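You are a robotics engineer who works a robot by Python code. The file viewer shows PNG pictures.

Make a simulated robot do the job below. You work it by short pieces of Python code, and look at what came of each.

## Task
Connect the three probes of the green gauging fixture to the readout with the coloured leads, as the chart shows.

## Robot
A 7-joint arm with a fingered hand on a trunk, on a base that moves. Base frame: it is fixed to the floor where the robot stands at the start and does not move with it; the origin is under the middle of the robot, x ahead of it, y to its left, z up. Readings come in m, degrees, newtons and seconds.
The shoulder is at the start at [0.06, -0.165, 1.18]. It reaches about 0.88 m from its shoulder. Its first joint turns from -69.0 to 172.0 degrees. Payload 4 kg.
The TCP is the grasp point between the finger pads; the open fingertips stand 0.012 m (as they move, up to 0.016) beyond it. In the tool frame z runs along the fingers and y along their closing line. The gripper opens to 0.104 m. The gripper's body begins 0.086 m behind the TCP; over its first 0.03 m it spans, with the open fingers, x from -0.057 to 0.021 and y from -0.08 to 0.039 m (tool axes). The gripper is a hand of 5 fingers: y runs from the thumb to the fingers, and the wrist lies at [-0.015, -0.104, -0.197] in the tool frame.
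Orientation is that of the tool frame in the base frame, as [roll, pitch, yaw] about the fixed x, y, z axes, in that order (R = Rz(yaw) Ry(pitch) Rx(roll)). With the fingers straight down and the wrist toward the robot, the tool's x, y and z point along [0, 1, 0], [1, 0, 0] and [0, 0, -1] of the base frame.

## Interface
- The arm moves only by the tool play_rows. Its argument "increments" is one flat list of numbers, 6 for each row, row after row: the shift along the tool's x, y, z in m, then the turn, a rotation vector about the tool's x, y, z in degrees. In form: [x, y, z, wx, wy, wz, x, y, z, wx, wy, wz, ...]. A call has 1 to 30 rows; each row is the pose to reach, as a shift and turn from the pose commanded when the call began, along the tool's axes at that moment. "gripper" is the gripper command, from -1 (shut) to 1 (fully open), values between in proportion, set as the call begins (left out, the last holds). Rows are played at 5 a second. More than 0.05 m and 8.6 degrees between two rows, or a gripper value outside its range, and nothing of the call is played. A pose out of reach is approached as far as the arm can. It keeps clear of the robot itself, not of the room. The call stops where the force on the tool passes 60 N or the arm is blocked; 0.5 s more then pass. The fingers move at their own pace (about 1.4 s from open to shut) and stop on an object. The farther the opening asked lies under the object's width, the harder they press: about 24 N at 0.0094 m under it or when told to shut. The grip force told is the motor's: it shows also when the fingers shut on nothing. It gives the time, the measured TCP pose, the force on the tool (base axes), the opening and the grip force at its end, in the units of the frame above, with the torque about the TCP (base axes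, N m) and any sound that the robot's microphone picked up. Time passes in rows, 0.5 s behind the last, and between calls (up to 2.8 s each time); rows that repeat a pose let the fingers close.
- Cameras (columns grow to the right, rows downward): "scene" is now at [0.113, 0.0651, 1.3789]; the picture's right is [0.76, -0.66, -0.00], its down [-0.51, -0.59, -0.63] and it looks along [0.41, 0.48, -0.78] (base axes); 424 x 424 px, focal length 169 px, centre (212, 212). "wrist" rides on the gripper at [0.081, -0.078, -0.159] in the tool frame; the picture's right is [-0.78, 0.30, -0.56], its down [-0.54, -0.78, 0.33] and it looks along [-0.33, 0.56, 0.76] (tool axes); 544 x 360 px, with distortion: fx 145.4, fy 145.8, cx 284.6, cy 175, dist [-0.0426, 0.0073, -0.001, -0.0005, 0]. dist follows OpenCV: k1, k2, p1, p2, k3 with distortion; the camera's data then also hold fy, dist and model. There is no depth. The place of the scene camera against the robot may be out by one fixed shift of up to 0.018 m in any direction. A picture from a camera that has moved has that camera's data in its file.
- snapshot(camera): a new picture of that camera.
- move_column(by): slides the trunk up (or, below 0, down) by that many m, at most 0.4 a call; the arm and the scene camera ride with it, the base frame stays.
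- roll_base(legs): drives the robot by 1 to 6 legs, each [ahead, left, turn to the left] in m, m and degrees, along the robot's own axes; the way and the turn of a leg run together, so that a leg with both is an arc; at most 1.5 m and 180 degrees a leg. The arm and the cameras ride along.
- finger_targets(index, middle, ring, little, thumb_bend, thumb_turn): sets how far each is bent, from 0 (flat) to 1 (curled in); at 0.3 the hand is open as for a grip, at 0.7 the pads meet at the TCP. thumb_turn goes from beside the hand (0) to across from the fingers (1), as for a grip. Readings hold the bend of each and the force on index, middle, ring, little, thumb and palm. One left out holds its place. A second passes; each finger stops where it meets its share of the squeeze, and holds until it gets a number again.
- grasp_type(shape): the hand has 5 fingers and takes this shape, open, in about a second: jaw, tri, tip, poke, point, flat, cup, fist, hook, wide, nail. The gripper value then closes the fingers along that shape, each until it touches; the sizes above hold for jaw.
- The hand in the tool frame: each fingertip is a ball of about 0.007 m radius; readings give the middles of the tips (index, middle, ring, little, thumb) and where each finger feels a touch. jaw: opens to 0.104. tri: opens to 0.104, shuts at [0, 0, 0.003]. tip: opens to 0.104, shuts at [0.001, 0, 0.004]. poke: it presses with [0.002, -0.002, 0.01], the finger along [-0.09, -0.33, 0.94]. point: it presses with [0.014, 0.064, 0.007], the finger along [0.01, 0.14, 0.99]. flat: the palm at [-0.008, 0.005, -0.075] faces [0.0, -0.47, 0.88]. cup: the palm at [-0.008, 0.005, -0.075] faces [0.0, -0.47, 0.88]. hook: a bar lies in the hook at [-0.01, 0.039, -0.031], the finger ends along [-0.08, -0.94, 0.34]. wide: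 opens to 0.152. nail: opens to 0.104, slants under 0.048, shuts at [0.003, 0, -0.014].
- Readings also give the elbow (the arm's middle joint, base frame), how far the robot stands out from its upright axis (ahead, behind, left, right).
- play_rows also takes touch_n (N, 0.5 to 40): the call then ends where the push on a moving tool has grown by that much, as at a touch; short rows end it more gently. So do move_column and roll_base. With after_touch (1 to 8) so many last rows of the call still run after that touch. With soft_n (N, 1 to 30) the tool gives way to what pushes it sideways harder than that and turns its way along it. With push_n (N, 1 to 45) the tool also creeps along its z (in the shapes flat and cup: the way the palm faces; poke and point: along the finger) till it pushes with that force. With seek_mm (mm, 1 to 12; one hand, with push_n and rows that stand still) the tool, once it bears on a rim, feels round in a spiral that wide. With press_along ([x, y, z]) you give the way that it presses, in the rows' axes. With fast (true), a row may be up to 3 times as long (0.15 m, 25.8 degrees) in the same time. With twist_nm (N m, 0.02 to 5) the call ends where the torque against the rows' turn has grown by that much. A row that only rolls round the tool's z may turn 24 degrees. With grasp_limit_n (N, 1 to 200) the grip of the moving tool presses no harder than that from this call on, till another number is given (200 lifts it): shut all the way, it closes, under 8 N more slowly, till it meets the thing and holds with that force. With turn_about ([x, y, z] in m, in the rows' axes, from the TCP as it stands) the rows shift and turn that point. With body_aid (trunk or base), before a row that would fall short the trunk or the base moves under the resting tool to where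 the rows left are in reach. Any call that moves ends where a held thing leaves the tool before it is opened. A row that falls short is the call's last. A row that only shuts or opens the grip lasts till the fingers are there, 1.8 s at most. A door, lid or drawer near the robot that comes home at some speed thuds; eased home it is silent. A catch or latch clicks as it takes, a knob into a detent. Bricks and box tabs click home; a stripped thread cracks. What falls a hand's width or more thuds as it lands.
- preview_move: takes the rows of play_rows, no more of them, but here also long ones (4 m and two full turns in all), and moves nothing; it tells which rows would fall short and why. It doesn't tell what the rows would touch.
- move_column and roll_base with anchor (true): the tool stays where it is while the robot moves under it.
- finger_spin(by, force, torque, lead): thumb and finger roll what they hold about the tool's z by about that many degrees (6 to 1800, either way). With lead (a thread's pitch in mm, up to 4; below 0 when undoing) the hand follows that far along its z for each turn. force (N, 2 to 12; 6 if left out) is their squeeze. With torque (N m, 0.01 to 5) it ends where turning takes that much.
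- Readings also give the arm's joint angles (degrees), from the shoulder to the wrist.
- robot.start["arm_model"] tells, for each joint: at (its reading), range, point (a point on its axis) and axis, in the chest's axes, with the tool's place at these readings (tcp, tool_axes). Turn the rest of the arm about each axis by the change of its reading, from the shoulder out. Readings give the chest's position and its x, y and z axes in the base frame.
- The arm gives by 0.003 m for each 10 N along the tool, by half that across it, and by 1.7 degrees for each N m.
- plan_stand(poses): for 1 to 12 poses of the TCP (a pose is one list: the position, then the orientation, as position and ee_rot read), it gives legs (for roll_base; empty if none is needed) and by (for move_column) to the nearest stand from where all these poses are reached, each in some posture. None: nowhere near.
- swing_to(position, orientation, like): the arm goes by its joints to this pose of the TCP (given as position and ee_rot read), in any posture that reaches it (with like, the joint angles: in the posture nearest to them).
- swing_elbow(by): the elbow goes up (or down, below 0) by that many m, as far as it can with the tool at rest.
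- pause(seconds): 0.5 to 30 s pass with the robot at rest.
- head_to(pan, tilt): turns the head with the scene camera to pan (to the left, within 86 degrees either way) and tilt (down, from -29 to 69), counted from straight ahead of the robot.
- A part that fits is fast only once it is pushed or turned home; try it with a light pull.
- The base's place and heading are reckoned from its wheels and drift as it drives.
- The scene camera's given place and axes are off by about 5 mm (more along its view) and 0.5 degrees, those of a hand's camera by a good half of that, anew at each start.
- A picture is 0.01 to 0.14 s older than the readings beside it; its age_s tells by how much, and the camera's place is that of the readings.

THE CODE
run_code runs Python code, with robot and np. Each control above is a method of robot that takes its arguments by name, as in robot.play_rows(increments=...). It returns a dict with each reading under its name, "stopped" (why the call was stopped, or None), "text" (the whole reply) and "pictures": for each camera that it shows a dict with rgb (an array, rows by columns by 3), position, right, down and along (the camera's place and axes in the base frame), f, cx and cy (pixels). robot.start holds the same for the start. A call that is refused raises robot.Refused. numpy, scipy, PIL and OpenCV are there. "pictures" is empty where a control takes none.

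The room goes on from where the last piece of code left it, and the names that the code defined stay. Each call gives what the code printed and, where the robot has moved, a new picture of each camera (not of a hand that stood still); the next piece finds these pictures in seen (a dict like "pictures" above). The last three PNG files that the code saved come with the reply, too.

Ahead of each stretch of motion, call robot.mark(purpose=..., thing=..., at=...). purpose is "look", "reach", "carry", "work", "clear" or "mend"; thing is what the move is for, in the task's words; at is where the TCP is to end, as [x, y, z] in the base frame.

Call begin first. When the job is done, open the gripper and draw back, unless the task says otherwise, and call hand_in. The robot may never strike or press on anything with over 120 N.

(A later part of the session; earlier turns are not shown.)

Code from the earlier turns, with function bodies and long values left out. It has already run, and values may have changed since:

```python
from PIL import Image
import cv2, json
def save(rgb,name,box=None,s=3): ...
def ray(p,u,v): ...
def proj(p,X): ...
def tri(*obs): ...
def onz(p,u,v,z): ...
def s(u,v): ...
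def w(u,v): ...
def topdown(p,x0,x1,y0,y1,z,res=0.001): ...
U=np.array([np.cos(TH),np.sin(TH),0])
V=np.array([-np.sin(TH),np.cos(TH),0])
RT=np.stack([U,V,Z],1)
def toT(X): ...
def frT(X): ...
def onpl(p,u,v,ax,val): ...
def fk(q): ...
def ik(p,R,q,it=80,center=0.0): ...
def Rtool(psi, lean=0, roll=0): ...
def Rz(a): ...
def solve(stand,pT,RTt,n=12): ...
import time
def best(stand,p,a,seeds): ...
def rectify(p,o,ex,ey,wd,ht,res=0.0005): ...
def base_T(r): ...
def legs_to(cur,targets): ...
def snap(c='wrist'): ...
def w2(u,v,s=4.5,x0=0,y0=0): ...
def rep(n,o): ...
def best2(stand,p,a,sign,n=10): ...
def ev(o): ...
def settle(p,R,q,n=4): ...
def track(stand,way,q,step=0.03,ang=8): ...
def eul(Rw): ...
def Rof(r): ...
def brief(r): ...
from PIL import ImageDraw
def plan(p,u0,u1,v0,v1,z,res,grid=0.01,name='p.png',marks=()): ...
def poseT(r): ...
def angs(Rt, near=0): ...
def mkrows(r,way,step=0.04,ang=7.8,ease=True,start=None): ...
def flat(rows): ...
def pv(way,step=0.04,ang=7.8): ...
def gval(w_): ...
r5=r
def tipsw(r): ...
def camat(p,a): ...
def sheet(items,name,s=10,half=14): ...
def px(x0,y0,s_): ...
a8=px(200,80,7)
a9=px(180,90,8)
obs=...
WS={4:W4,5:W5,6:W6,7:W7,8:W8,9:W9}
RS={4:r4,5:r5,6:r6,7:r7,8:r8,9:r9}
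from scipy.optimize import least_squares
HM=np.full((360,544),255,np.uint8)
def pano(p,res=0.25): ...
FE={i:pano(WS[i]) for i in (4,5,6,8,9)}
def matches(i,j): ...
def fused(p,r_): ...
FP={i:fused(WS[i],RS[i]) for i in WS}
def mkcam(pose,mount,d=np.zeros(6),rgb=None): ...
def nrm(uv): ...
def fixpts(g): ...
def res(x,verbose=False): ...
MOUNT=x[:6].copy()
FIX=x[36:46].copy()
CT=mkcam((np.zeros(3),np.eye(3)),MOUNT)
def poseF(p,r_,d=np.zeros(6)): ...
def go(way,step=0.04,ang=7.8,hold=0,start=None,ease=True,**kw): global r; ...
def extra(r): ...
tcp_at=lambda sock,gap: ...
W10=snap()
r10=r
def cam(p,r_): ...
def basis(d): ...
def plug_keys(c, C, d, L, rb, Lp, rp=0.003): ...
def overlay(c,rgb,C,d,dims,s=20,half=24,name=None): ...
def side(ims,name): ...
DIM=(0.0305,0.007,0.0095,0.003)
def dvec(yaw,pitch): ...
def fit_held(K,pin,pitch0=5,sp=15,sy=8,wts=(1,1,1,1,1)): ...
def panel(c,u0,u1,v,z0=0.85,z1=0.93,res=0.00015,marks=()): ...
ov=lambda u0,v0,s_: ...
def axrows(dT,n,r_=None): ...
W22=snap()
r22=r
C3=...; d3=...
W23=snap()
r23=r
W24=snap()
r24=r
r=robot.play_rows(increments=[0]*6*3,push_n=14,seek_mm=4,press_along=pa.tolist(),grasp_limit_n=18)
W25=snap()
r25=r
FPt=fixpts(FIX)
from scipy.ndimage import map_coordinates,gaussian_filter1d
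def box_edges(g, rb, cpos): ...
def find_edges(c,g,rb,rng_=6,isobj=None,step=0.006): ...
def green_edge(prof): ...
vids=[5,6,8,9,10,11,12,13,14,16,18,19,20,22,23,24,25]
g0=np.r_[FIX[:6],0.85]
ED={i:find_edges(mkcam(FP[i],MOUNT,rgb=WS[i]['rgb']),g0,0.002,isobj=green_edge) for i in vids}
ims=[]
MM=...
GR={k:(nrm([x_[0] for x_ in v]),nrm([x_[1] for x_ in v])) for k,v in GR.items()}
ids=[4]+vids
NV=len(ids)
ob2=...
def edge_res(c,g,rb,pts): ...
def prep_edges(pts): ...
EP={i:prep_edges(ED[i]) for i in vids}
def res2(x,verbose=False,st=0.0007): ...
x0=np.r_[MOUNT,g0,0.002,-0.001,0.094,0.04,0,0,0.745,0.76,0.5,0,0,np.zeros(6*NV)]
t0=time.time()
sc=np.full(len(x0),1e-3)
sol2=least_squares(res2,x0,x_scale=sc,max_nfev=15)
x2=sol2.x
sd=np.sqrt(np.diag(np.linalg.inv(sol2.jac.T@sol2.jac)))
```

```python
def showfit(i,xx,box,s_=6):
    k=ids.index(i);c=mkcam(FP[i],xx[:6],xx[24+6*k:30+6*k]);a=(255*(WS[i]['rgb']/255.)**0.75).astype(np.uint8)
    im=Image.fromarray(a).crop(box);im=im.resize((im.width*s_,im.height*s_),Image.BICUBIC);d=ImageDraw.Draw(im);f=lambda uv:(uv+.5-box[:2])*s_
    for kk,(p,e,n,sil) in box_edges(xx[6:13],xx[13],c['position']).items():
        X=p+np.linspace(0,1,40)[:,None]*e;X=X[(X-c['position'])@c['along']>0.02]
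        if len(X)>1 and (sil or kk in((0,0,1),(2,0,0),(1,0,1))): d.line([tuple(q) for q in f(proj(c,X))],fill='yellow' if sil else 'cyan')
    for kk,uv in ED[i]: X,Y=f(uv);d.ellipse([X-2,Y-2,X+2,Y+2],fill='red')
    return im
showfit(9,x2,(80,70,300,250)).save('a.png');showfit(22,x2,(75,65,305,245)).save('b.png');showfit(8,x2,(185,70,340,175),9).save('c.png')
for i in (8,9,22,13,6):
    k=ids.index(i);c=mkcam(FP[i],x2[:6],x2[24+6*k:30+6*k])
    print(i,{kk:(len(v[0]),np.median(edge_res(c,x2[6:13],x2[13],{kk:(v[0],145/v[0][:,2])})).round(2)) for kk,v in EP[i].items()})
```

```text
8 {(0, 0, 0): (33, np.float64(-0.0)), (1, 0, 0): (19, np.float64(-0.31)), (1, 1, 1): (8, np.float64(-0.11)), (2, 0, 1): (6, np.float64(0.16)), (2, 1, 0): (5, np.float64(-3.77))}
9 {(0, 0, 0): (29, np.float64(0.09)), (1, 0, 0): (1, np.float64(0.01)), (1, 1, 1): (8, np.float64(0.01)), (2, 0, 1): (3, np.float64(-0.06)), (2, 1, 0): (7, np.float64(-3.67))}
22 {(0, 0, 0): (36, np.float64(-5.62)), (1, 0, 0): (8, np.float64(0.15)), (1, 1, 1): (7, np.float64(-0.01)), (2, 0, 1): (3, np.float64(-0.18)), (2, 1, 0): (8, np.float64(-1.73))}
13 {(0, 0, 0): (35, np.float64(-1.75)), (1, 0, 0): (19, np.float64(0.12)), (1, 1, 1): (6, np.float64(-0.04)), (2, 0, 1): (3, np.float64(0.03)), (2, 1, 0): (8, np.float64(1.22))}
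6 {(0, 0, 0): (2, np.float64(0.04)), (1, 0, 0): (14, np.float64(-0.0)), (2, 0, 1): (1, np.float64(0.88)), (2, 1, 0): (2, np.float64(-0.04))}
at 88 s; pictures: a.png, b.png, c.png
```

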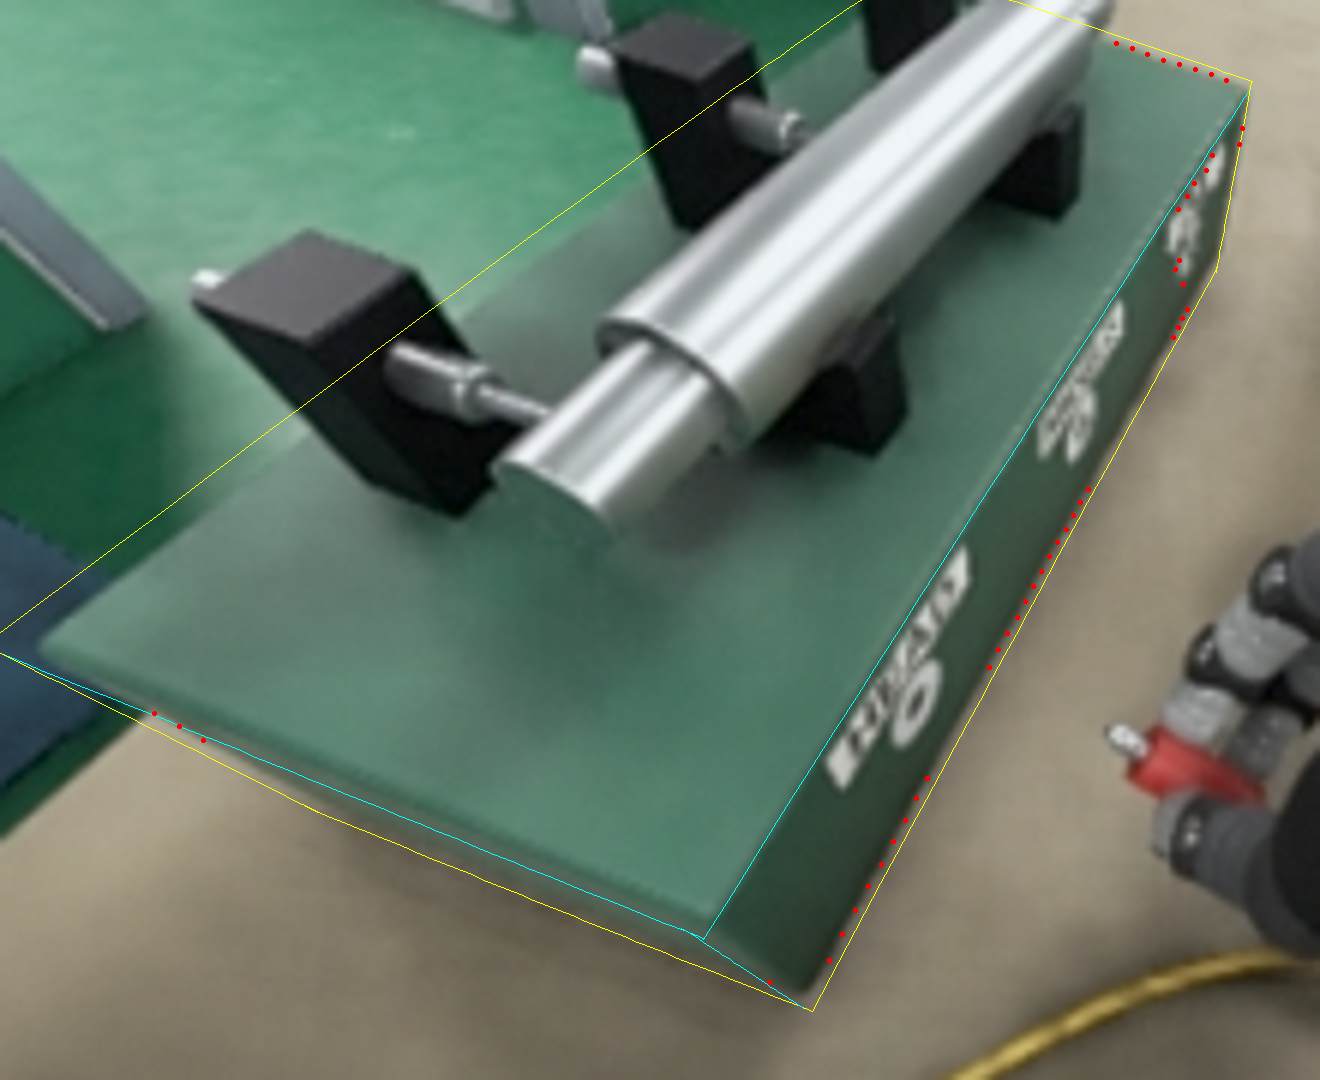

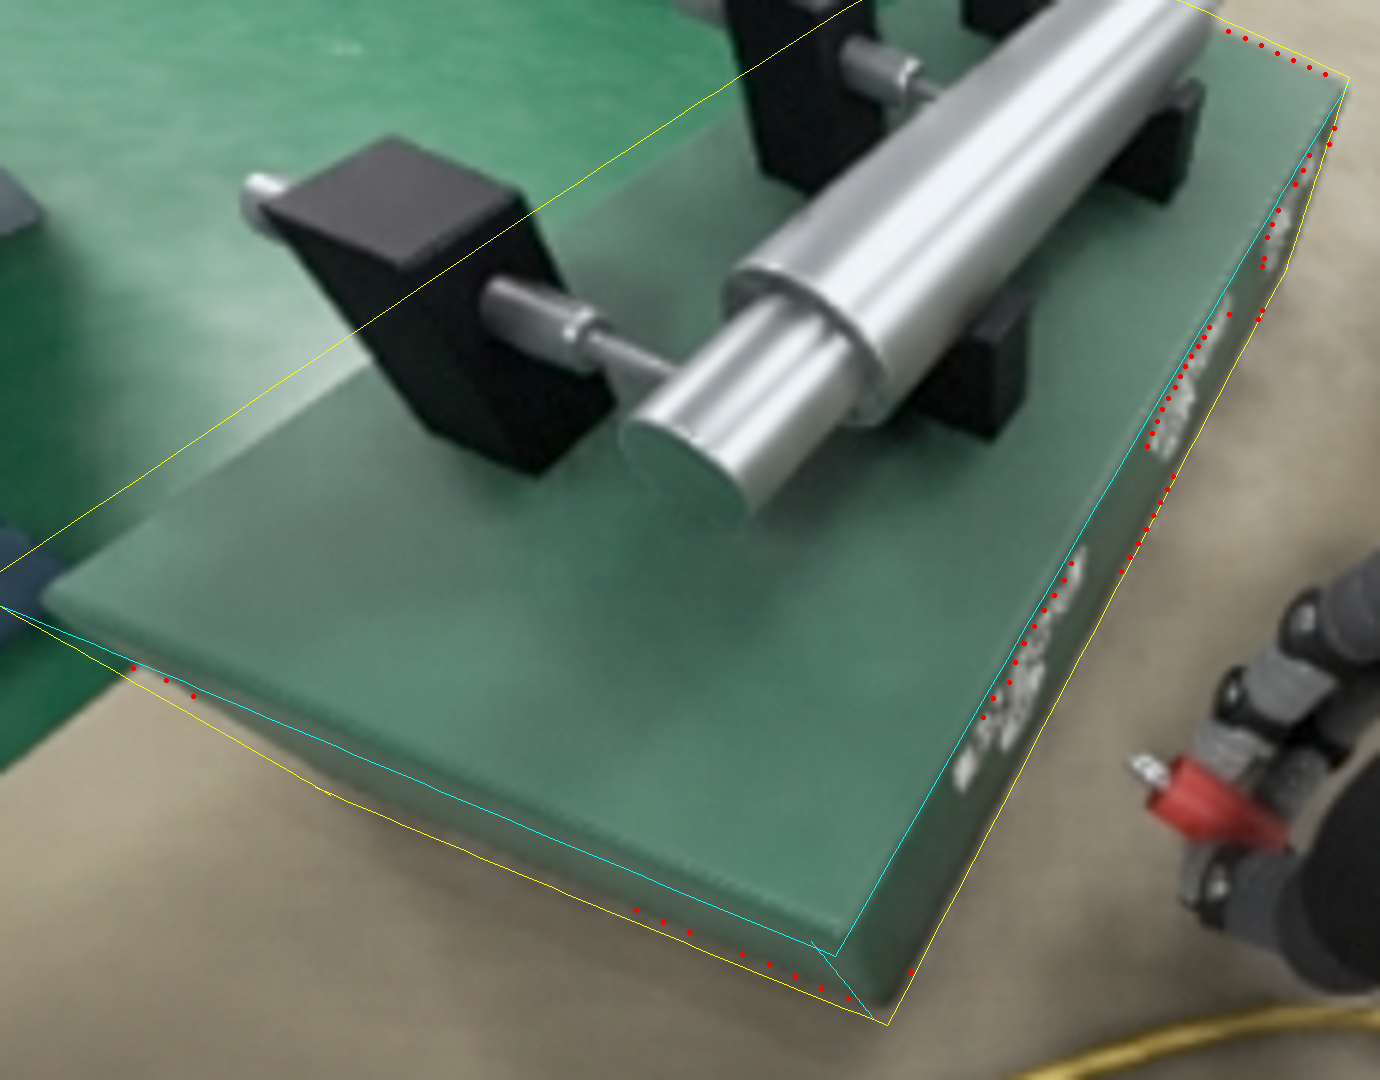

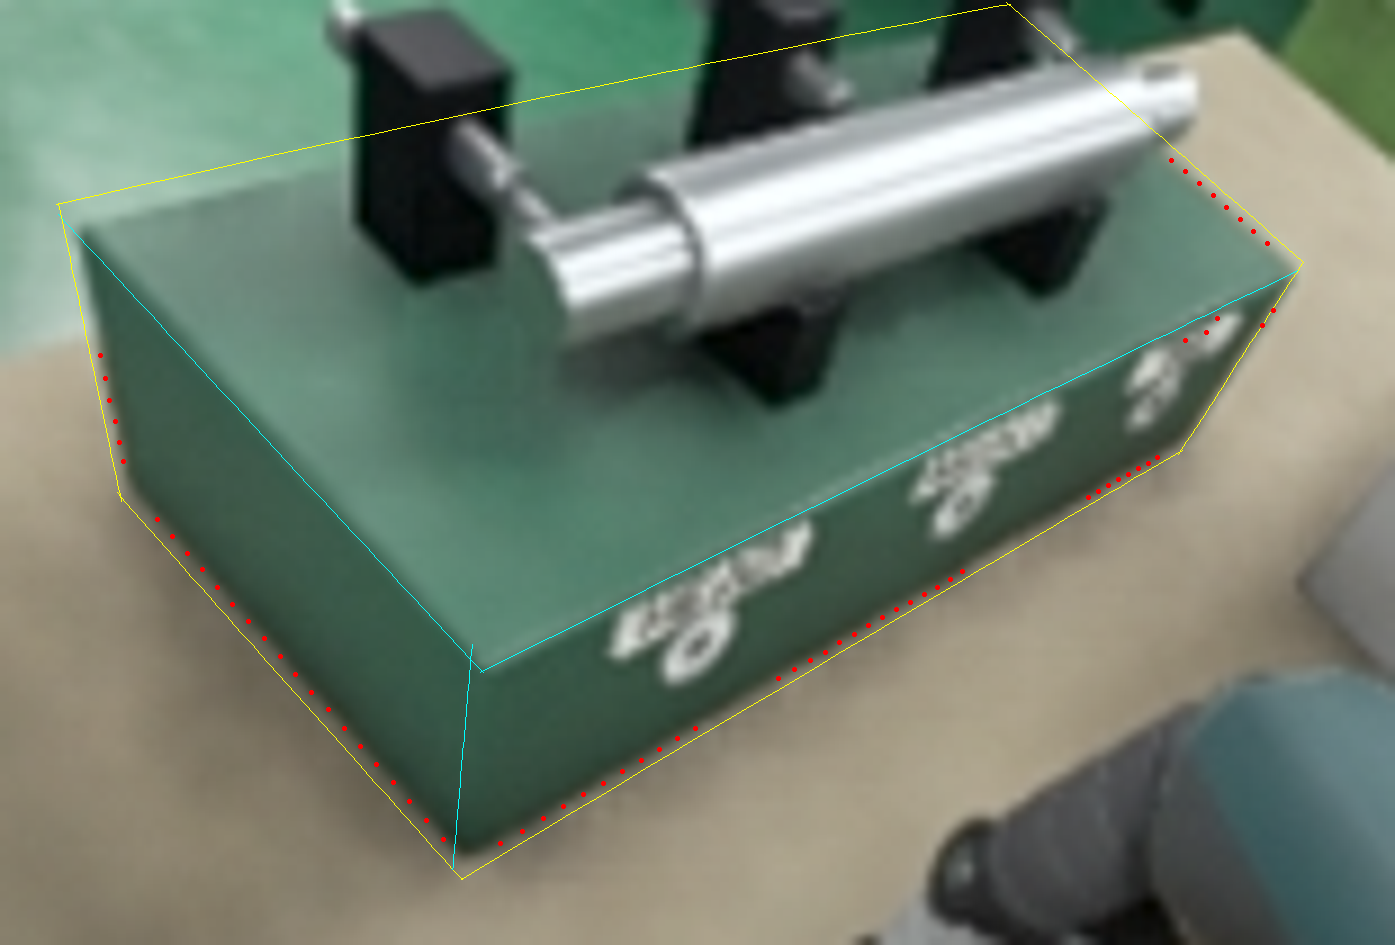

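```python
def edge_res(c,g,rb,pts):
    if not pts: return np.zeros(0)
    E=box_edges(g,rb,c['position']);M=np.stack([c[k] for k in('right','down','along')],1);out=[]
    for k,(rays,sc) in pts.items():
        p,e,n,_=E[k];n2=np.cross(e,p-c['position']);n2*=np.sign(n2@n)/np.linalg.norm(n2);out.append((rays@M.T)@n2*sc)
    return np.concatenate(out)
def green_edge(prof):
    ch=(prof[:,0]-prof[:,1])/(prof[:,0]+prof[:,1]+5)
    if not(ch[:6].mean()<-0.08 and 0.01<ch[-6:].mean()<0.14): return None
    if prof[:,2].max()>1.25*prof[-6:,2].mean()+8 and prof[:,2].max()>1.3*prof[:6,2].mean()+8: return None
    j0=len(ch)-np.argmax(ch[::-1]<(ch[:6].mean()+ch[-6:].mean())/2)
    gr=gaussian_filter1d(prof[:,0],2,order=1);lo,hi=max(j0-5,1),min(j0+8,len(gr)-1);j=lo+np.argmax(np.abs(gr[lo:hi]))
    if abs(gr[j])<1.2 or j in(lo,hi-1): return None
    a,b,c=np.abs(gr[j-1:j+2]);return j+0.5*(a-c)/(a-2*b+c)
g1=x2[6:13]+[0.0015,0.0015,0,-0.003,-0.003,-0.003,0]
ED={i:find_edges(mkcam(FP[i],x2[:6],rgb=WS[i]['rgb']),g1,0.002,rng_=4,isobj=green_edge) for i in vids};EP={i:prep_edges(ED[i]) for i in vids}
x0=x2.copy();x0[6:13]=g1
sol2=least_squares(res2,x0,x_scale=sc,max_nfev=12);x2=sol2.x;sd=np.sqrt(np.diag(np.linalg.inv(sol2.jac.T@sol2.jac)))
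res2(x2,True);print('cost',sol2.cost*2,len(sol2.fun))
print('mount',x2[:3]*1000,np.degrees(x2[3:6]),'sd',sd[:3]*1000,np.degrees(sd[3:6]));print(x2[6:24],'\n',sd[6:24])
for i in vids:
    k=ids.index(i);c=mkcam(FP[i],x2[:6],x2[24+6*k:30+6*k])
    print(i,{''.join(map(str,kk)):(len(v[0]),float(np.median(edge_res(c,x2[6:13],x2[13],{kk:(v[0],145/v[0][:,2])})).round(2))) for kk,v in EP[i].items()})
showfit(9,x2,(80,70,300,250)).save('a.png');showfit(24,x2,(60,70,330,260),5).save('b.png')
ct=mkcam((np.zeros(3),np.eye(3)),x2[:6]);print((proj(ct,np.array(r5['fingertips'])[:2])+.5-[200,140])*8,'obs 655,343 728,400')
```

```text
head 8 [ 0.15 -0.09]; head 9 [ 0.02 -0.13]; head 13 [ 0.03 -0.06]; head 22 [-0.03  0.28]; mid 8 [-0.16  0.12]; mid 9 [-0.06 -0.04]; tail 8 [ 0.1  -0.04]; tc 4 [0.13 0.11]; tc 5 [0.26 0.13]; tc 6 [-0.26 -0.2 ]; rb 8 [-0.2   0.09]; rb 9 [ 0.12 -0.13]; 
view 5 edge rms 1.0 [ 0.25  0.09 -0.09  0.04 -0.05  0.02]
view 6 edge rms 1.07 [ 0.21 -0.15  0.15 -0.01  0.05 -0.02]
view 8 edge rms 0.05 [ 0.05 -0.59 -0.2  -0.02 -0.02 -0.05]
view 9 edge rms 0.55 [ 0.02 -0.21  0.64 -0.   -0.04  0.01]
view 10 edge rms 0.13 [-0.32  0.33 -0.4   0.05  0.04 -0.05]
view 11 edge rms 0.43 [ 0.44 -0.35 -0.1  -0.03 -0.03 -0.03]
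view 12 edge rms 0.89 [-1.19 -0.2  -0.16 -0.01 -0.01  0.08]
view 13 edge rms 0.57 [ 0.35 -1.11 -0.14 -0.02  0.04  0.  ]
view 14 edge rms 0.08 [ 0.63  0.63 -0.06  0.    0.   -0.02]
view 16 edge rms 0.32 [-0.06 -0.1  -0.53 -0.01 -0.02 -0.01]
view 18 edge rms 0.44 [-0.6   0.08 -0.21 -0.01 -0.03  0.01]
view 19 edge rms 0.62 [-0.06  0.61  0.19 -0.01 -0.02 -0.01]
view 20 edge rms 0.14 [-0.07 -0.47  0.13 -0.04  0.01 -0.03]
view 22 edge rms 0.87 [ 0.49 -0.57 -0.1   0.04 -0.04  0.02]
view 23 edge rms 0.12 [-0.23 -0.01  0.06  0.01  0.    0.01]
view 24 edge rms 0.11 [0.72 0.52 0.36 0.   0.06 0.01]
view 25 edge rms 0.28 [-0.43  1.5  -0.26  0.   -0.    0.04]
 {'head': [0.5302, 0.5618, 0.8924], 'mid': [0.6243, 0.5614, 0.8924], 'tail': [0.7183, 0.5611, 0.8924], 'tc': [0.0027, 0.7439, 0.851], 'rb': [0.7611, 0.4977, 0.851]}
cost 846.5631512822112 2426
mount [-1.8531 -4.0561 -0.7458] [ 0.0717 -0.0586  0.2557] sd [1.0598 1.0031 0.9898] [0.0659 0.0739 0.1325]
[ 0.4707  0.5627 -0.21    0.3068  0.1297  0.0724  0.851   0.0044 -0.0006  0.094   0.0414  0.0002  0.0027  0.7439  0.7611  0.4977  0.      0.    ] 
 [0.0009 0.001  0.1376 0.0015 0.0006 0.0005 0.0007 0.0005 0.0004 0.0009 0.0013 0.0013 0.0015 0.0018 0.0054 0.0013 0.0036 0.3   ]
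5 {'100': (4, -0.01), '201': (3, 0.03), '210': (2, -1.27)}
6 {'000': (10, 0.03), '100': (12, -0.03), '201': (3, 0.12), '210': (4, -0.25)}
8 {'000': (39, -0.1), '100': (19, -0.05), '111': (8, -0.1), '201': (7, 0.01), '210': (4, 0.06)}
9 {'000': (37, -0.12), '100': (1, -0.08), '111': (8, -0.01), '201': (2, -0.13), '210': (6, 0.06)}
10 {'001': (20, -0.11), '100': (14, -0.0), '200': (10, 0.13), '201': (8, 0.02)}
11 {'001': (23, 0.16), '011': (11, -0.0), '100': (5, -0.05), '200': (8, -0.31), '201': (8, 0.13)}
12 {'001': (16, 0.05), '100': (2, -0.74), '200': (1, -2.57), '201': (2, -0.31)}
13 {'000': (35, -2.65), '100': (19, 0.14), '111': (7, 0.03), '201': (8, -0.1), '210': (10, 0.24)}
14 {'001': (12, -0.0), '100': (16, -0.07), '200': (10, 0.17), '201': (8, 0.02)}
16 {'001': (18, 0.11), '011': (25, -0.12), '100': (5, 0.37), '200': (7, -0.41), '201': (10, 0.21)}
18 {'001': (14, -0.01), '100': (6, 0.14), '200': (8, -0.7)}
19 {'001': (33, 0.08), '100': (10, 0.17), '200': (10, -0.54), '201': (5, -1.98)}
20 {'001': (18, -0.04), '101': (14, 0.03), '111': (1, 0.04)}
22 {'000': (21, 0.05), '100': (19, 0.14), '111': (7, -0.03), '201': (4, -0.13), '210': (8, -2.77)}
23 {'001': (18, 0.03), '011': (8, 0.0), '100': (12, -0.03), '200': (10, -0.04), '201': (10, 0.04)}
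24 {'001': (15, -0.08), '011': (13, -0.04), '100': (11, -0.04), '200': (7, 0.1), '201': (9, 0.03)}
25 {'001': (12, 0.11), '011': (24, -0.03), '100': (11, -0.07), '200': (6, 0.04), '201': (10, 0.03)}
[[638.2385 346.229 ]
 [718.8353 398.7351]] obs 655,343 728,400
at 88 s; pictures: a.png, b.png
```

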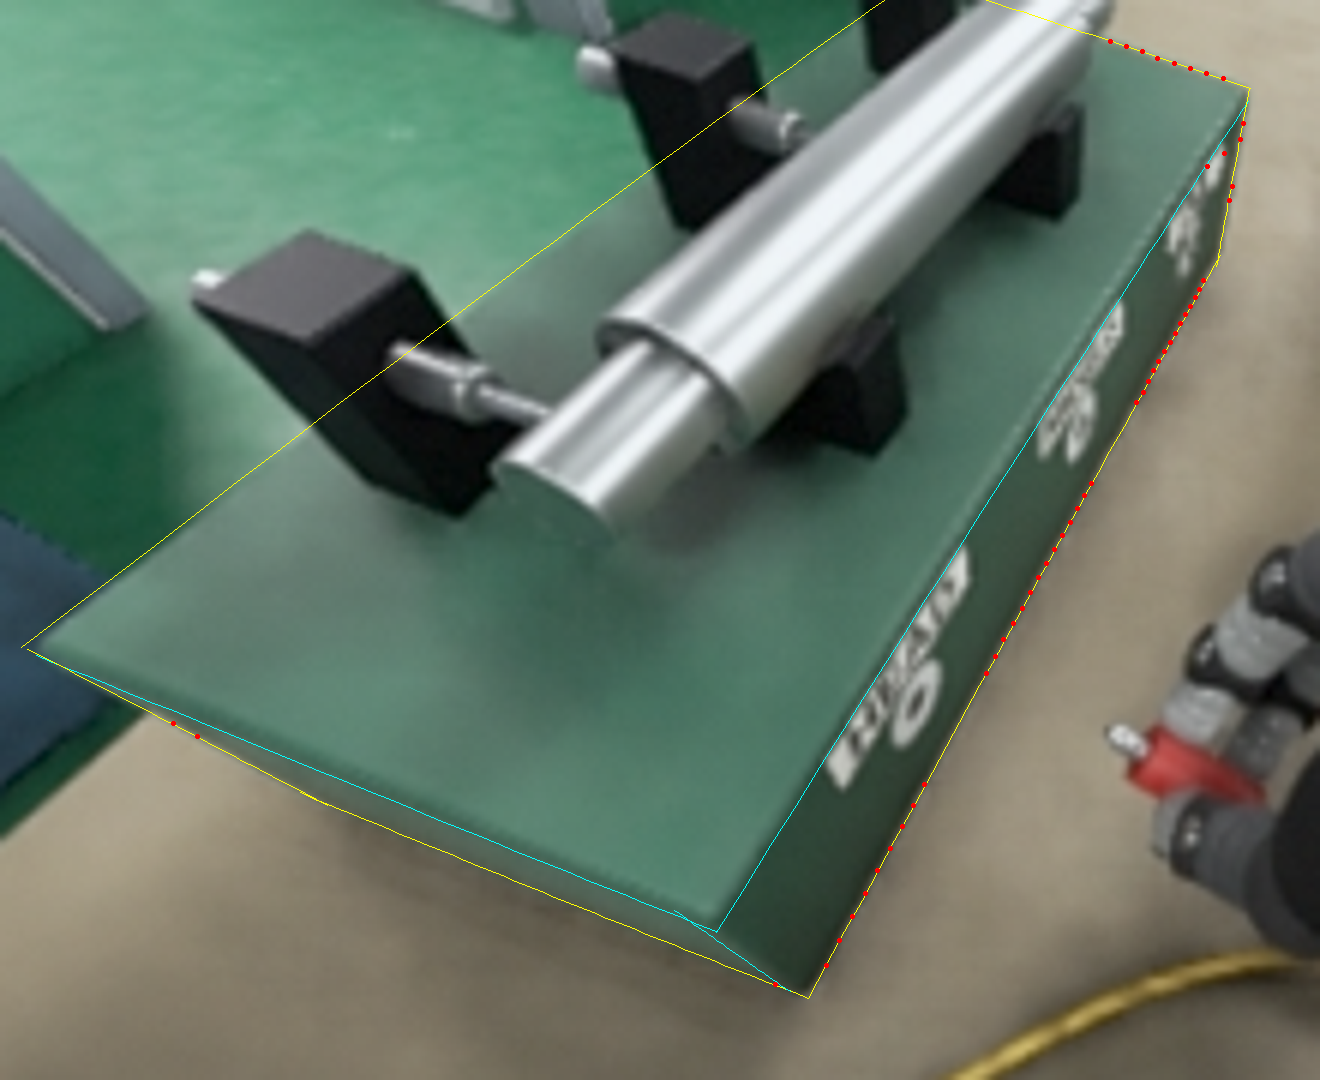

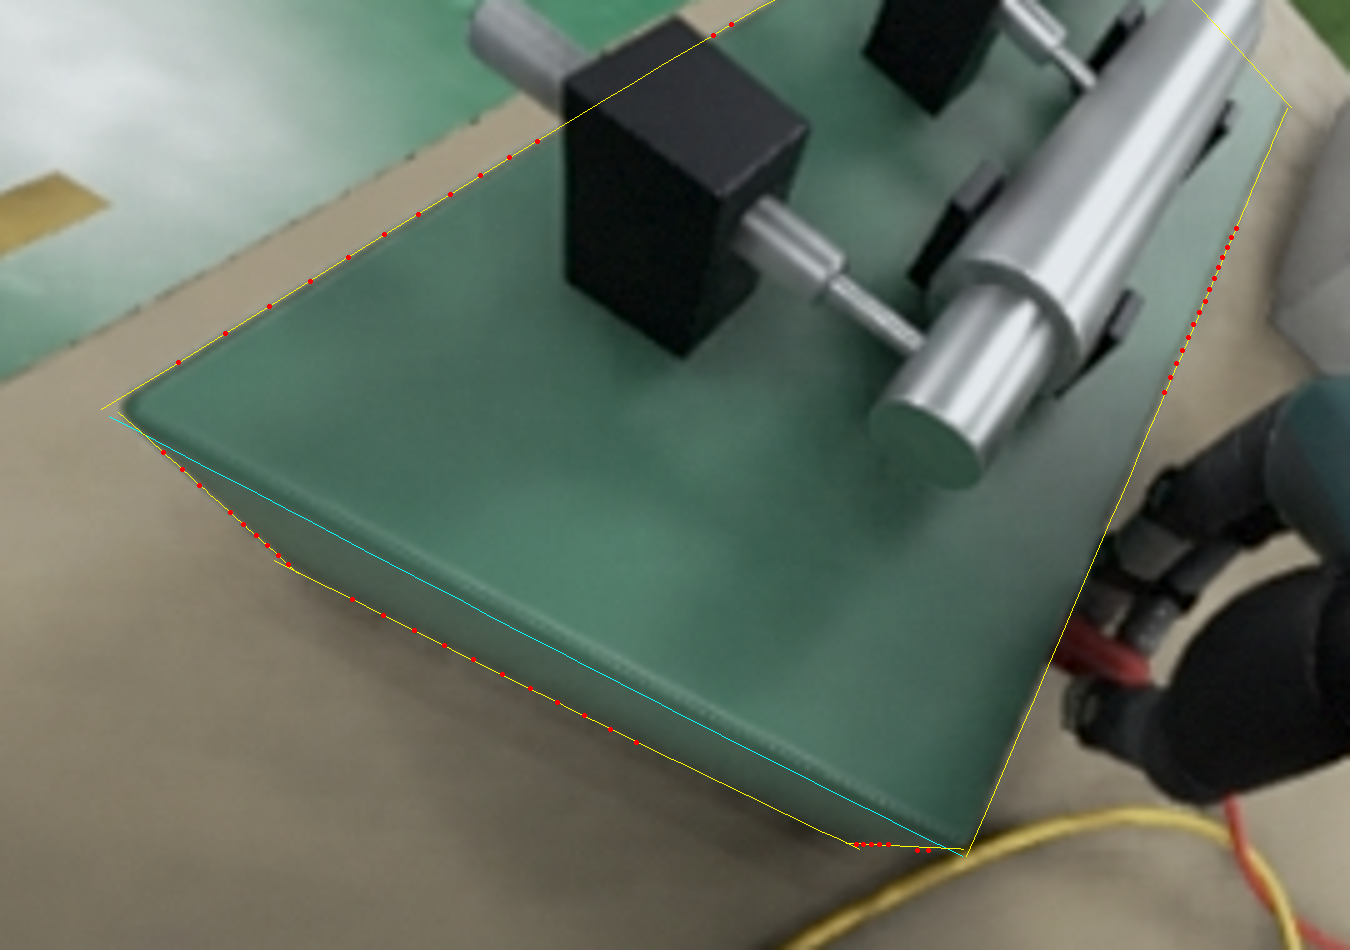

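```python
MOUNT=x2[:6].copy();CT=mkcam((np.zeros(3),np.eye(3)),MOUNT)
HEAD=np.array([0.5302,0.5618,0.8918]);MID=np.array([0.6243,0.5614,0.8918]);TAIL=np.array([0.7183,0.5611,0.8918])
k=ids.index(25);st_=poseF(W25,r25,x2[24+6*k:30+6*k]);print(st_[0])
rows,Y=mkrows(r,[((0.5338,st_[0][1],0.8968),(-1.5,1.5,0))],step=0.001,ang=1.5,ease=False,start=st_)
rows=np.vstack([rows]+[rows[-1:]]*6);pa=st_[1].T@np.array([0,1,0.])
r=robot.play_rows(increments=flat(rows),push_n=14,press_along=pa.tolist(),grasp_limit_n=20);brief(r);extra(r);print(r['fingertips'],r.get('touch'),np.array(r['ft_torque'])@RT,angs(poseT(r)[1]))
W26=snap();r26=r
side([overlay(CT,np.clip(W_['rgb']*1.4,0,255).astype(np.uint8),C3+[-0.0015,0.0004,0],d3,DIM,s=15) for W_ in (W25,W26)],'sh.png')
```

```text
[0.5374 0.5413 0.8959]
t 88.9 stop stopped in row 4: the held thing left the tool; the commanded pose is now the measured one | T [0.5345 0.547  0.8966] F(T) [-0.1 -2.8 -0.9] open 0.0011 grip 20.0 q [57.6, 55.5, -84.8, 92.1, 62.6, -32.4, 10.4] elbowT [0.13 0.53 1.22] ff [2.4, 0.1, 0.1, 0.0, 0.1, 0.0] chest z 1.3249
  >> stopped in row 4: the held thing left the tool; the commanded pose is now the measured one
[[0.0087, 0.0049, 0.0032], [-0.0118, -0.0034, -0.001], [-0.025, -0.0039, -0.065], [-0.037, -0.0054, -0.0702], [0.0007, -0.0003, 0.0004]] [[0.0168, 0.0184, -0.0231], None, None, None, None] [ 0.058   0.0064 -0.07  ] [-1.0458 -0.6    -0.4   ]
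at 89 s; pictures: scene, wrist, sh.png
```

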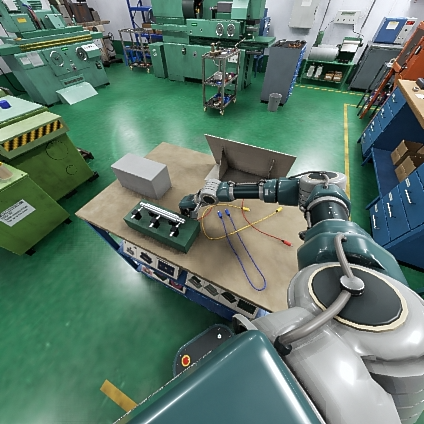

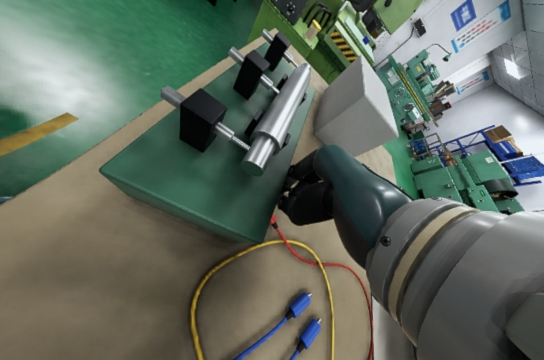

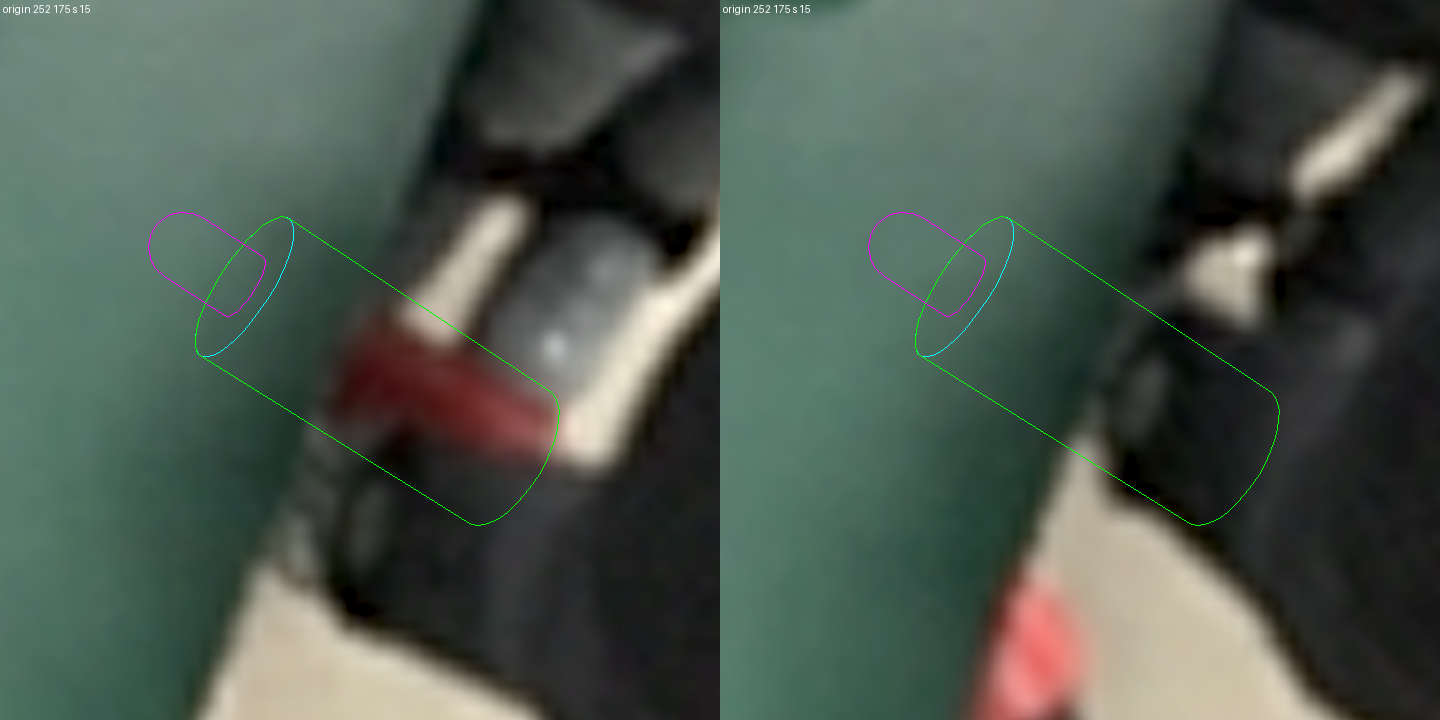

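```python
CB={i:mkcam(FP[i],x2[:6],x2[24+6*k:30+6*k],rgb=WS[i]['rgb']) for k,i in enumerate(ids)}
def chroma(im,col):
    im=im.astype(float);R_,G_,B_=im[...,0],im[...,1],im[...,2];S_=R_+G_+B_+10
    return {'b':(B_-R_)/S_,'r':(R_-G_)/S_,'y':(G_-B_)/S_}[col]
THR={'b':0.16,'r':0.17,'y':0.17}
def blob(c,u,v,z,col,half=0.035,res=0.00025):
    im=rectify(c,frT([u-half,v+half,z]),U,-V,2*half,2*half,res);m=(chroma(im,col)>THR[col]).astype(np.uint8)
    k=int(0.009/res)|1;m=cv2.morphologyEx(m,cv2.MORPH_OPEN,cv2.getStructuringElement(cv2.MORPH_ELLIPSE,(k,k)))
    n,lab,stt,cen=cv2.connectedComponentsWithStats(m)
    if n<2: return None
    j=1+np.argmin(np.linalg.norm(cen[1:]-half/res,axis=1));yy,xx=np.nonzero(lab==j);Pp=np.c_[u-half+xx*res,v+half-yy*res]
    w_,e_=np.linalg.eigh(np.cov(Pp.T));return Pp.mean(0),np.degrees(np.arctan2(e_[1,1],e_[0,1])),np.sqrt(12*w_)
for nm,u,v,col,vs in (('b1',0.425,0.447,'b',(9,10,11,12,13,14,16,19,20,22,23,24,25)),('b2',0.397,0.418,'b',(8,10,11,12,14,16,20,23,24,25)),('r2',0.0676,0.4747,'r',(4,5,6))):
    O_=[]
    for i in vs:
        b=blob(CB[i],u,v,0.858,col)
        if b is None: continue
        print(nm,i,b[0],round(b[1],1),b[2],toT(CB[i]['position']).round(3));O_.append((CB[i],*proj(CB[i],frT([*b[0],0.858]))))
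    X,e_=tri(*O_);print(nm,toT(X),(e_*1000).round(1))
```

```text
b1 9 [0.426  0.4471] 135.1 [0.0157 0.0319] [0.456 0.498 1.075]
b1 10 [0.427  0.4472] 129.2 [0.0169 0.0331] [0.45  0.599 1.06 ]
b1 11 [0.4265 0.4467] 128.0 [0.0178 0.0331] [0.465 0.61  1.052]
b1 12 [0.4254 0.4461] 125.2 [0.0194 0.0336] [0.464 0.613 1.01 ]
b1 13 [0.4267 0.4459] 130.7 [0.0163 0.0323] [0.45  0.549 1.048]
b1 14 [0.4271 0.4468] 128.6 [0.0177 0.0327] [0.453 0.603 1.034]
b1 16 [0.4262 0.4468] 125.4 [0.0187 0.0335] [0.468 0.627 1.037]
b1 19 [0.4263 0.4468] 128.5 [0.0178 0.0325] [0.467 0.587 1.038]
b1 20 [0.4267 0.4467] 124.0 [0.0203 0.0329] [0.492 0.625 1.02 ]
b1 22 [0.4266 0.4471] 131.4 [0.016  0.0319] [0.451 0.53  1.062]
b1 23 [0.427  0.4467] 127.9 [0.0173 0.0332] [0.451 0.611 1.052]
b1 24 [0.4271 0.4473] 128.8 [0.0173 0.0332] [0.452 0.618 1.052]
b1 25 [0.4271 0.4469] 127.3 [0.0179 0.0333] [0.454 0.63  1.05 ]
b1 [0.4267 0.4472 0.8586] [0.6 0.5 0.1 1.2 0.9 0.5 0.4 0.2 0.2 0.1 0.4 0.6 0.5]
b2 8 [0.3985 0.4196] 137.0 [0.0146 0.0319] [0.364 0.447 1.115]
b2 10 [0.3989 0.4192] 130.4 [0.0186 0.0328] [0.45  0.599 1.06 ]
b2 11 [0.3982 0.4186] 129.3 [0.0197 0.0328] [0.465 0.61  1.052]
b2 12 [0.397  0.4177] 123.3 [0.0221 0.0336] [0.464 0.613 1.01 ]
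b2 14 [0.3991 0.4189] 128.2 [0.0199 0.0332] [0.453 0.603 1.034]
b2 16 [0.398  0.4187] 125.7 [0.0208 0.0337] [0.468 0.627 1.037]
b2 20 [0.3984 0.4187] 125.2 [0.0226 0.0327] [0.492 0.625 1.02 ]
b2 23 [0.3988 0.4188] 129.4 [0.0193 0.0332] [0.451 0.611 1.052]
b2 24 [0.399  0.4195] 129.4 [0.0194 0.0329] [0.452 0.618 1.052]
b2 25 [0.3989 0.4191] 128.1 [0.0199 0.033 ] [0.454 0.63  1.05 ]
b2 [0.3987 0.4197 0.8588] [0.4 0.4 0.3 1.3 0.6 0.4 0.1 0.3 0.6 0.4]
r2 4 [0.0705 0.4719] 154.1 [0.0153 0.0316] [0.018 0.457 1.212]
r2 5 [0.0699 0.4717] 155.0 [0.0155 0.0316] [-0.003  0.466  1.083]
r2 6 [0.0708 0.4723] 153.9 [0.0162 0.0325] [-0.008  0.468  1.027]
r2 [0.0701 0.4719 0.8588] [0.2 0.5 0.4]
at 89 s; pictures: none, as the robot has not moved
```

```python
robot.mark(purpose="mend",thing="red lead, first plug (fell again; draw back to see it and the socket)",at=frT([0.555,0.49,0.905]).round(3).tolist())
way=[((0.538,0.525,0.90),(0,6,0)),((0.56,0.49,0.905),(0,40,-12))]
pv(way,0.02,7)
go(way,step=0.02,ang=7,hold=2,gripper=gval(0.032))
def keep(i):
    WS[i]=snap();RS[i]=r;FP[i]=fused(WS[i],r);return mkcam(FP[i],MOUNT,rgb=WS[i]['rgb'])
C27=keep(27)
save(WS[27]['rgb'],'w5.png',(190,90,340,240),8)
panel(C27,0.49,0.76,0.562,res=0.0002,marks=[HEAD,MID,TAIL]).save('fx.png')
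plan(C27,0.46,0.60,0.45,0.59,0.8587,0.00014,name='p1.png')
```

```text
8 every row is in reach
fingertips at the last pose, as now bent (base frame): [[0.837, 0.695, 0.908], [0.84, 0.675, 0.898], [0.853, 0.624, 0.937], [0.858, 0.613, 0.933], [0.836, 0.684, 0.905]]
t 92.0 stop None | T [0.5608 0.4899 0.9041] F(T) [0.8 0.1 0.2] open 0.0307 grip 0.0 q [53.1, 33.4, -59.1, 26.8, 134.3, -71.7, -61.7] elbowT [0.24 0.57 1.16] ff [0.1, 0.0, 0.1, 0.1, 0.0, 0.1] chest z 1.3245
  rows 10 ang [  0.3  39.6 -12.1] err mm [ 0.8 -0.1 -0.9]
  >> mean force: [-0.11, 0.07, -0.1]
at 92 s; pictures: scene, wrist, w5.png, fx.png, p1.png
```

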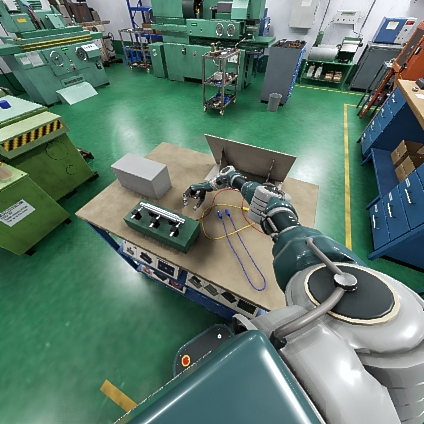

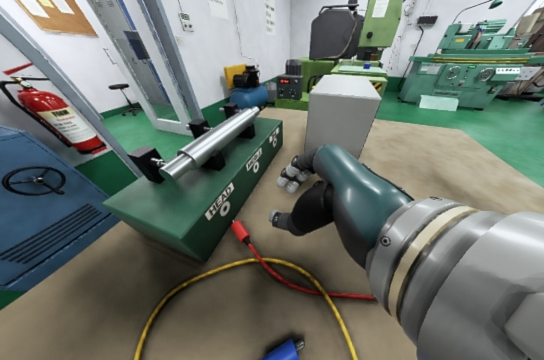

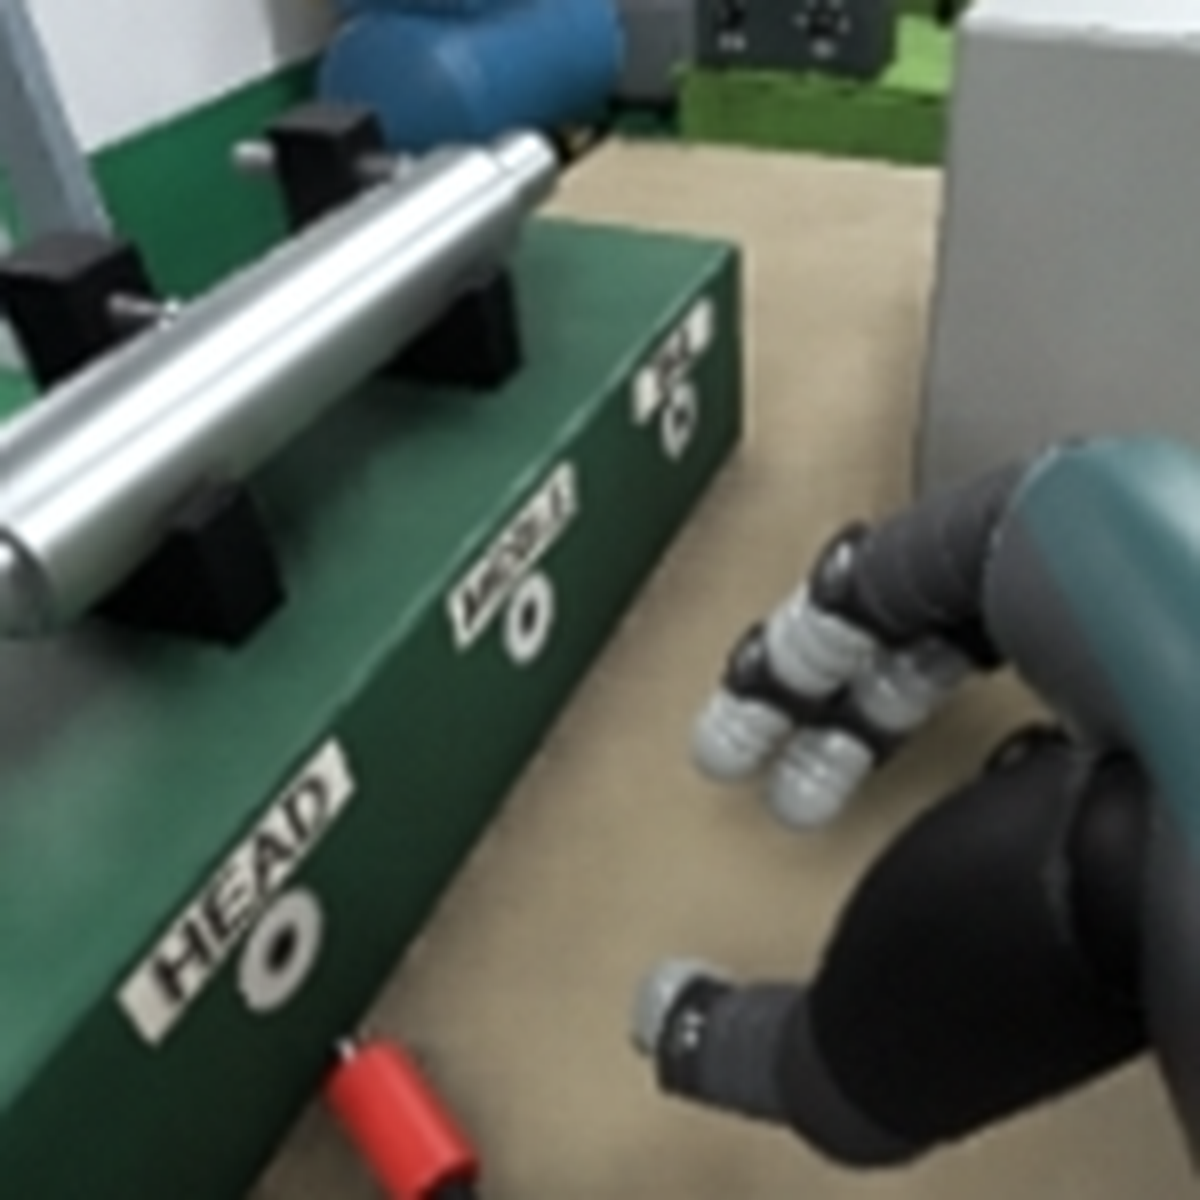

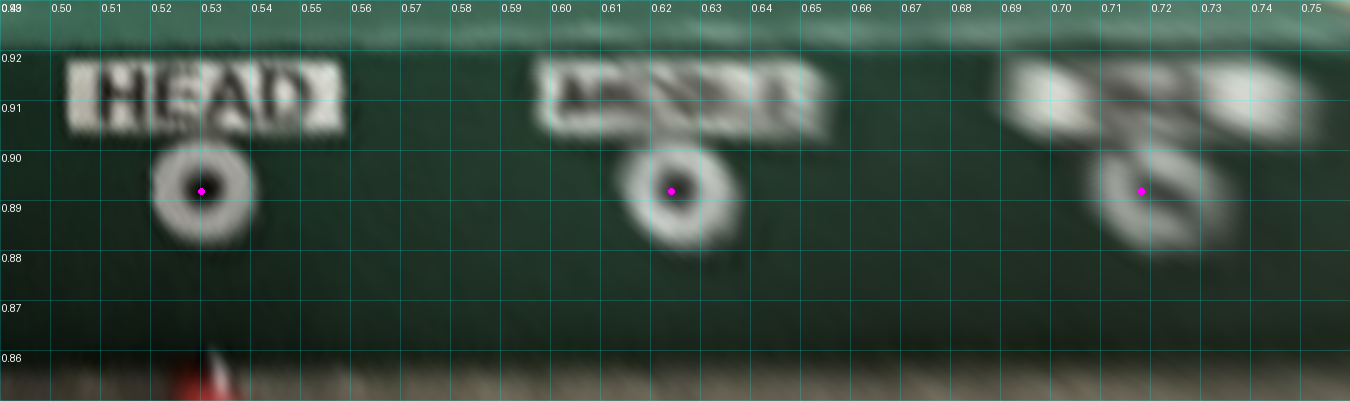

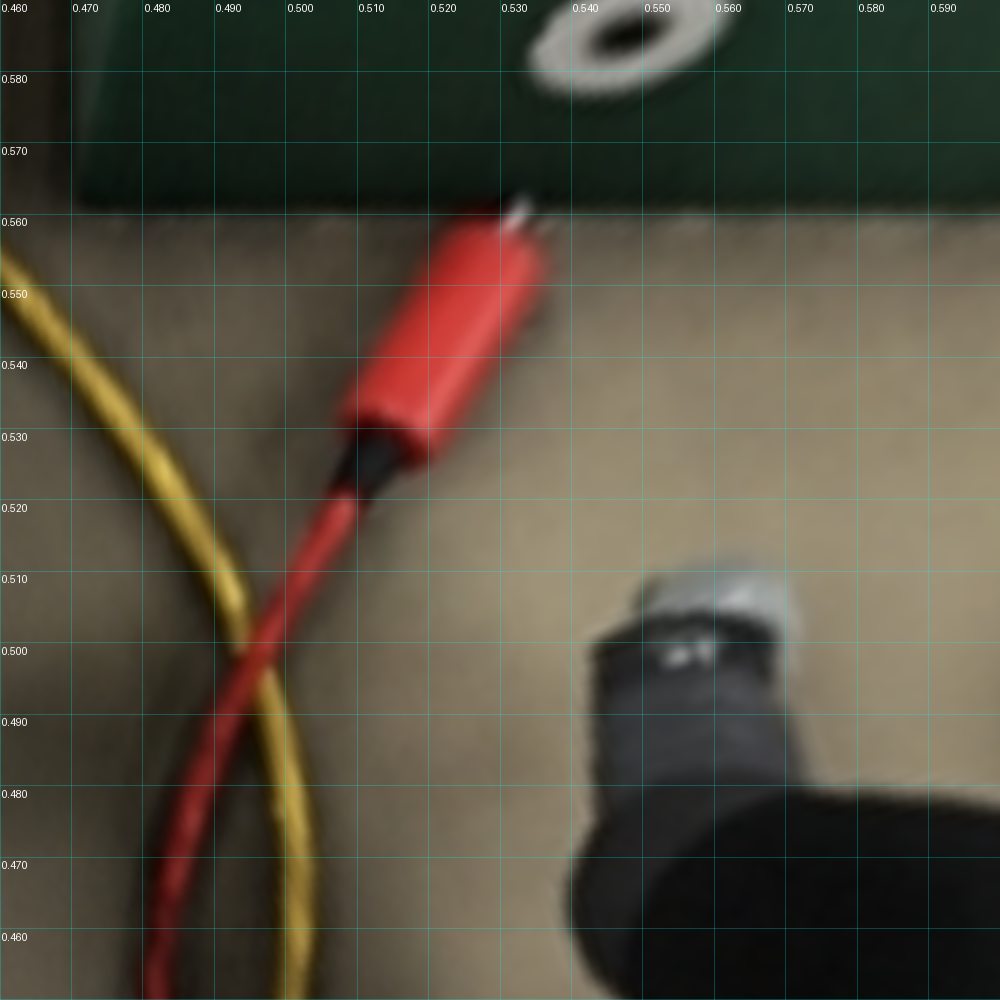

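```python
HEAD=np.array([0.5303,0.5618,0.8922]);MID=np.array([0.6252,0.5614,0.8922]);TAIL=np.array([0.720,0.5611,0.8922])
GF=x2[6:13].copy();RBV=x2[13]
def cur(i): return toT(FP[i][0]),RT.T@FP[i][1]
robot.mark(purpose="mend",thing="red lead, first plug (pick it up again)",at=frT([0.521,0.537,0.861]).round(3).tolist())
A=(-12,2,1)
go([((0.528,0.522,0.893),(-9,9,0)),((0.5212,0.5365,0.874),A)],step=0.02,ang=7,hold=1,start=cur(27),gripper=gval(0.033))
C28=keep(28);plan(C28,0.46,0.60,0.45,0.59,0.8587,0.00014,name='p1.png',marks=toT(tipsw(r)));print(cur(28)[0])
```

```text
t 94.8 stop None | T [0.5198 0.5356 0.8739] F(T) [0.1 0.2 0.3] open 0.0323 grip 0.1 q [59.7, 56.0, -91.4, 91.4, 53.8, -30.2, 30.3] elbowT [0.13 0.53 1.22] ff [0.0, 0.0, 0.0, 0.1, 0.0, 0.0] chest z 1.3234
  rows 9 ang [-12.2   2.2   1. ] err mm [-1.4 -0.9 -0.1]
[0.5202 0.5367 0.8746]
at 95 s; pictures: scene, wrist, p1.png
```

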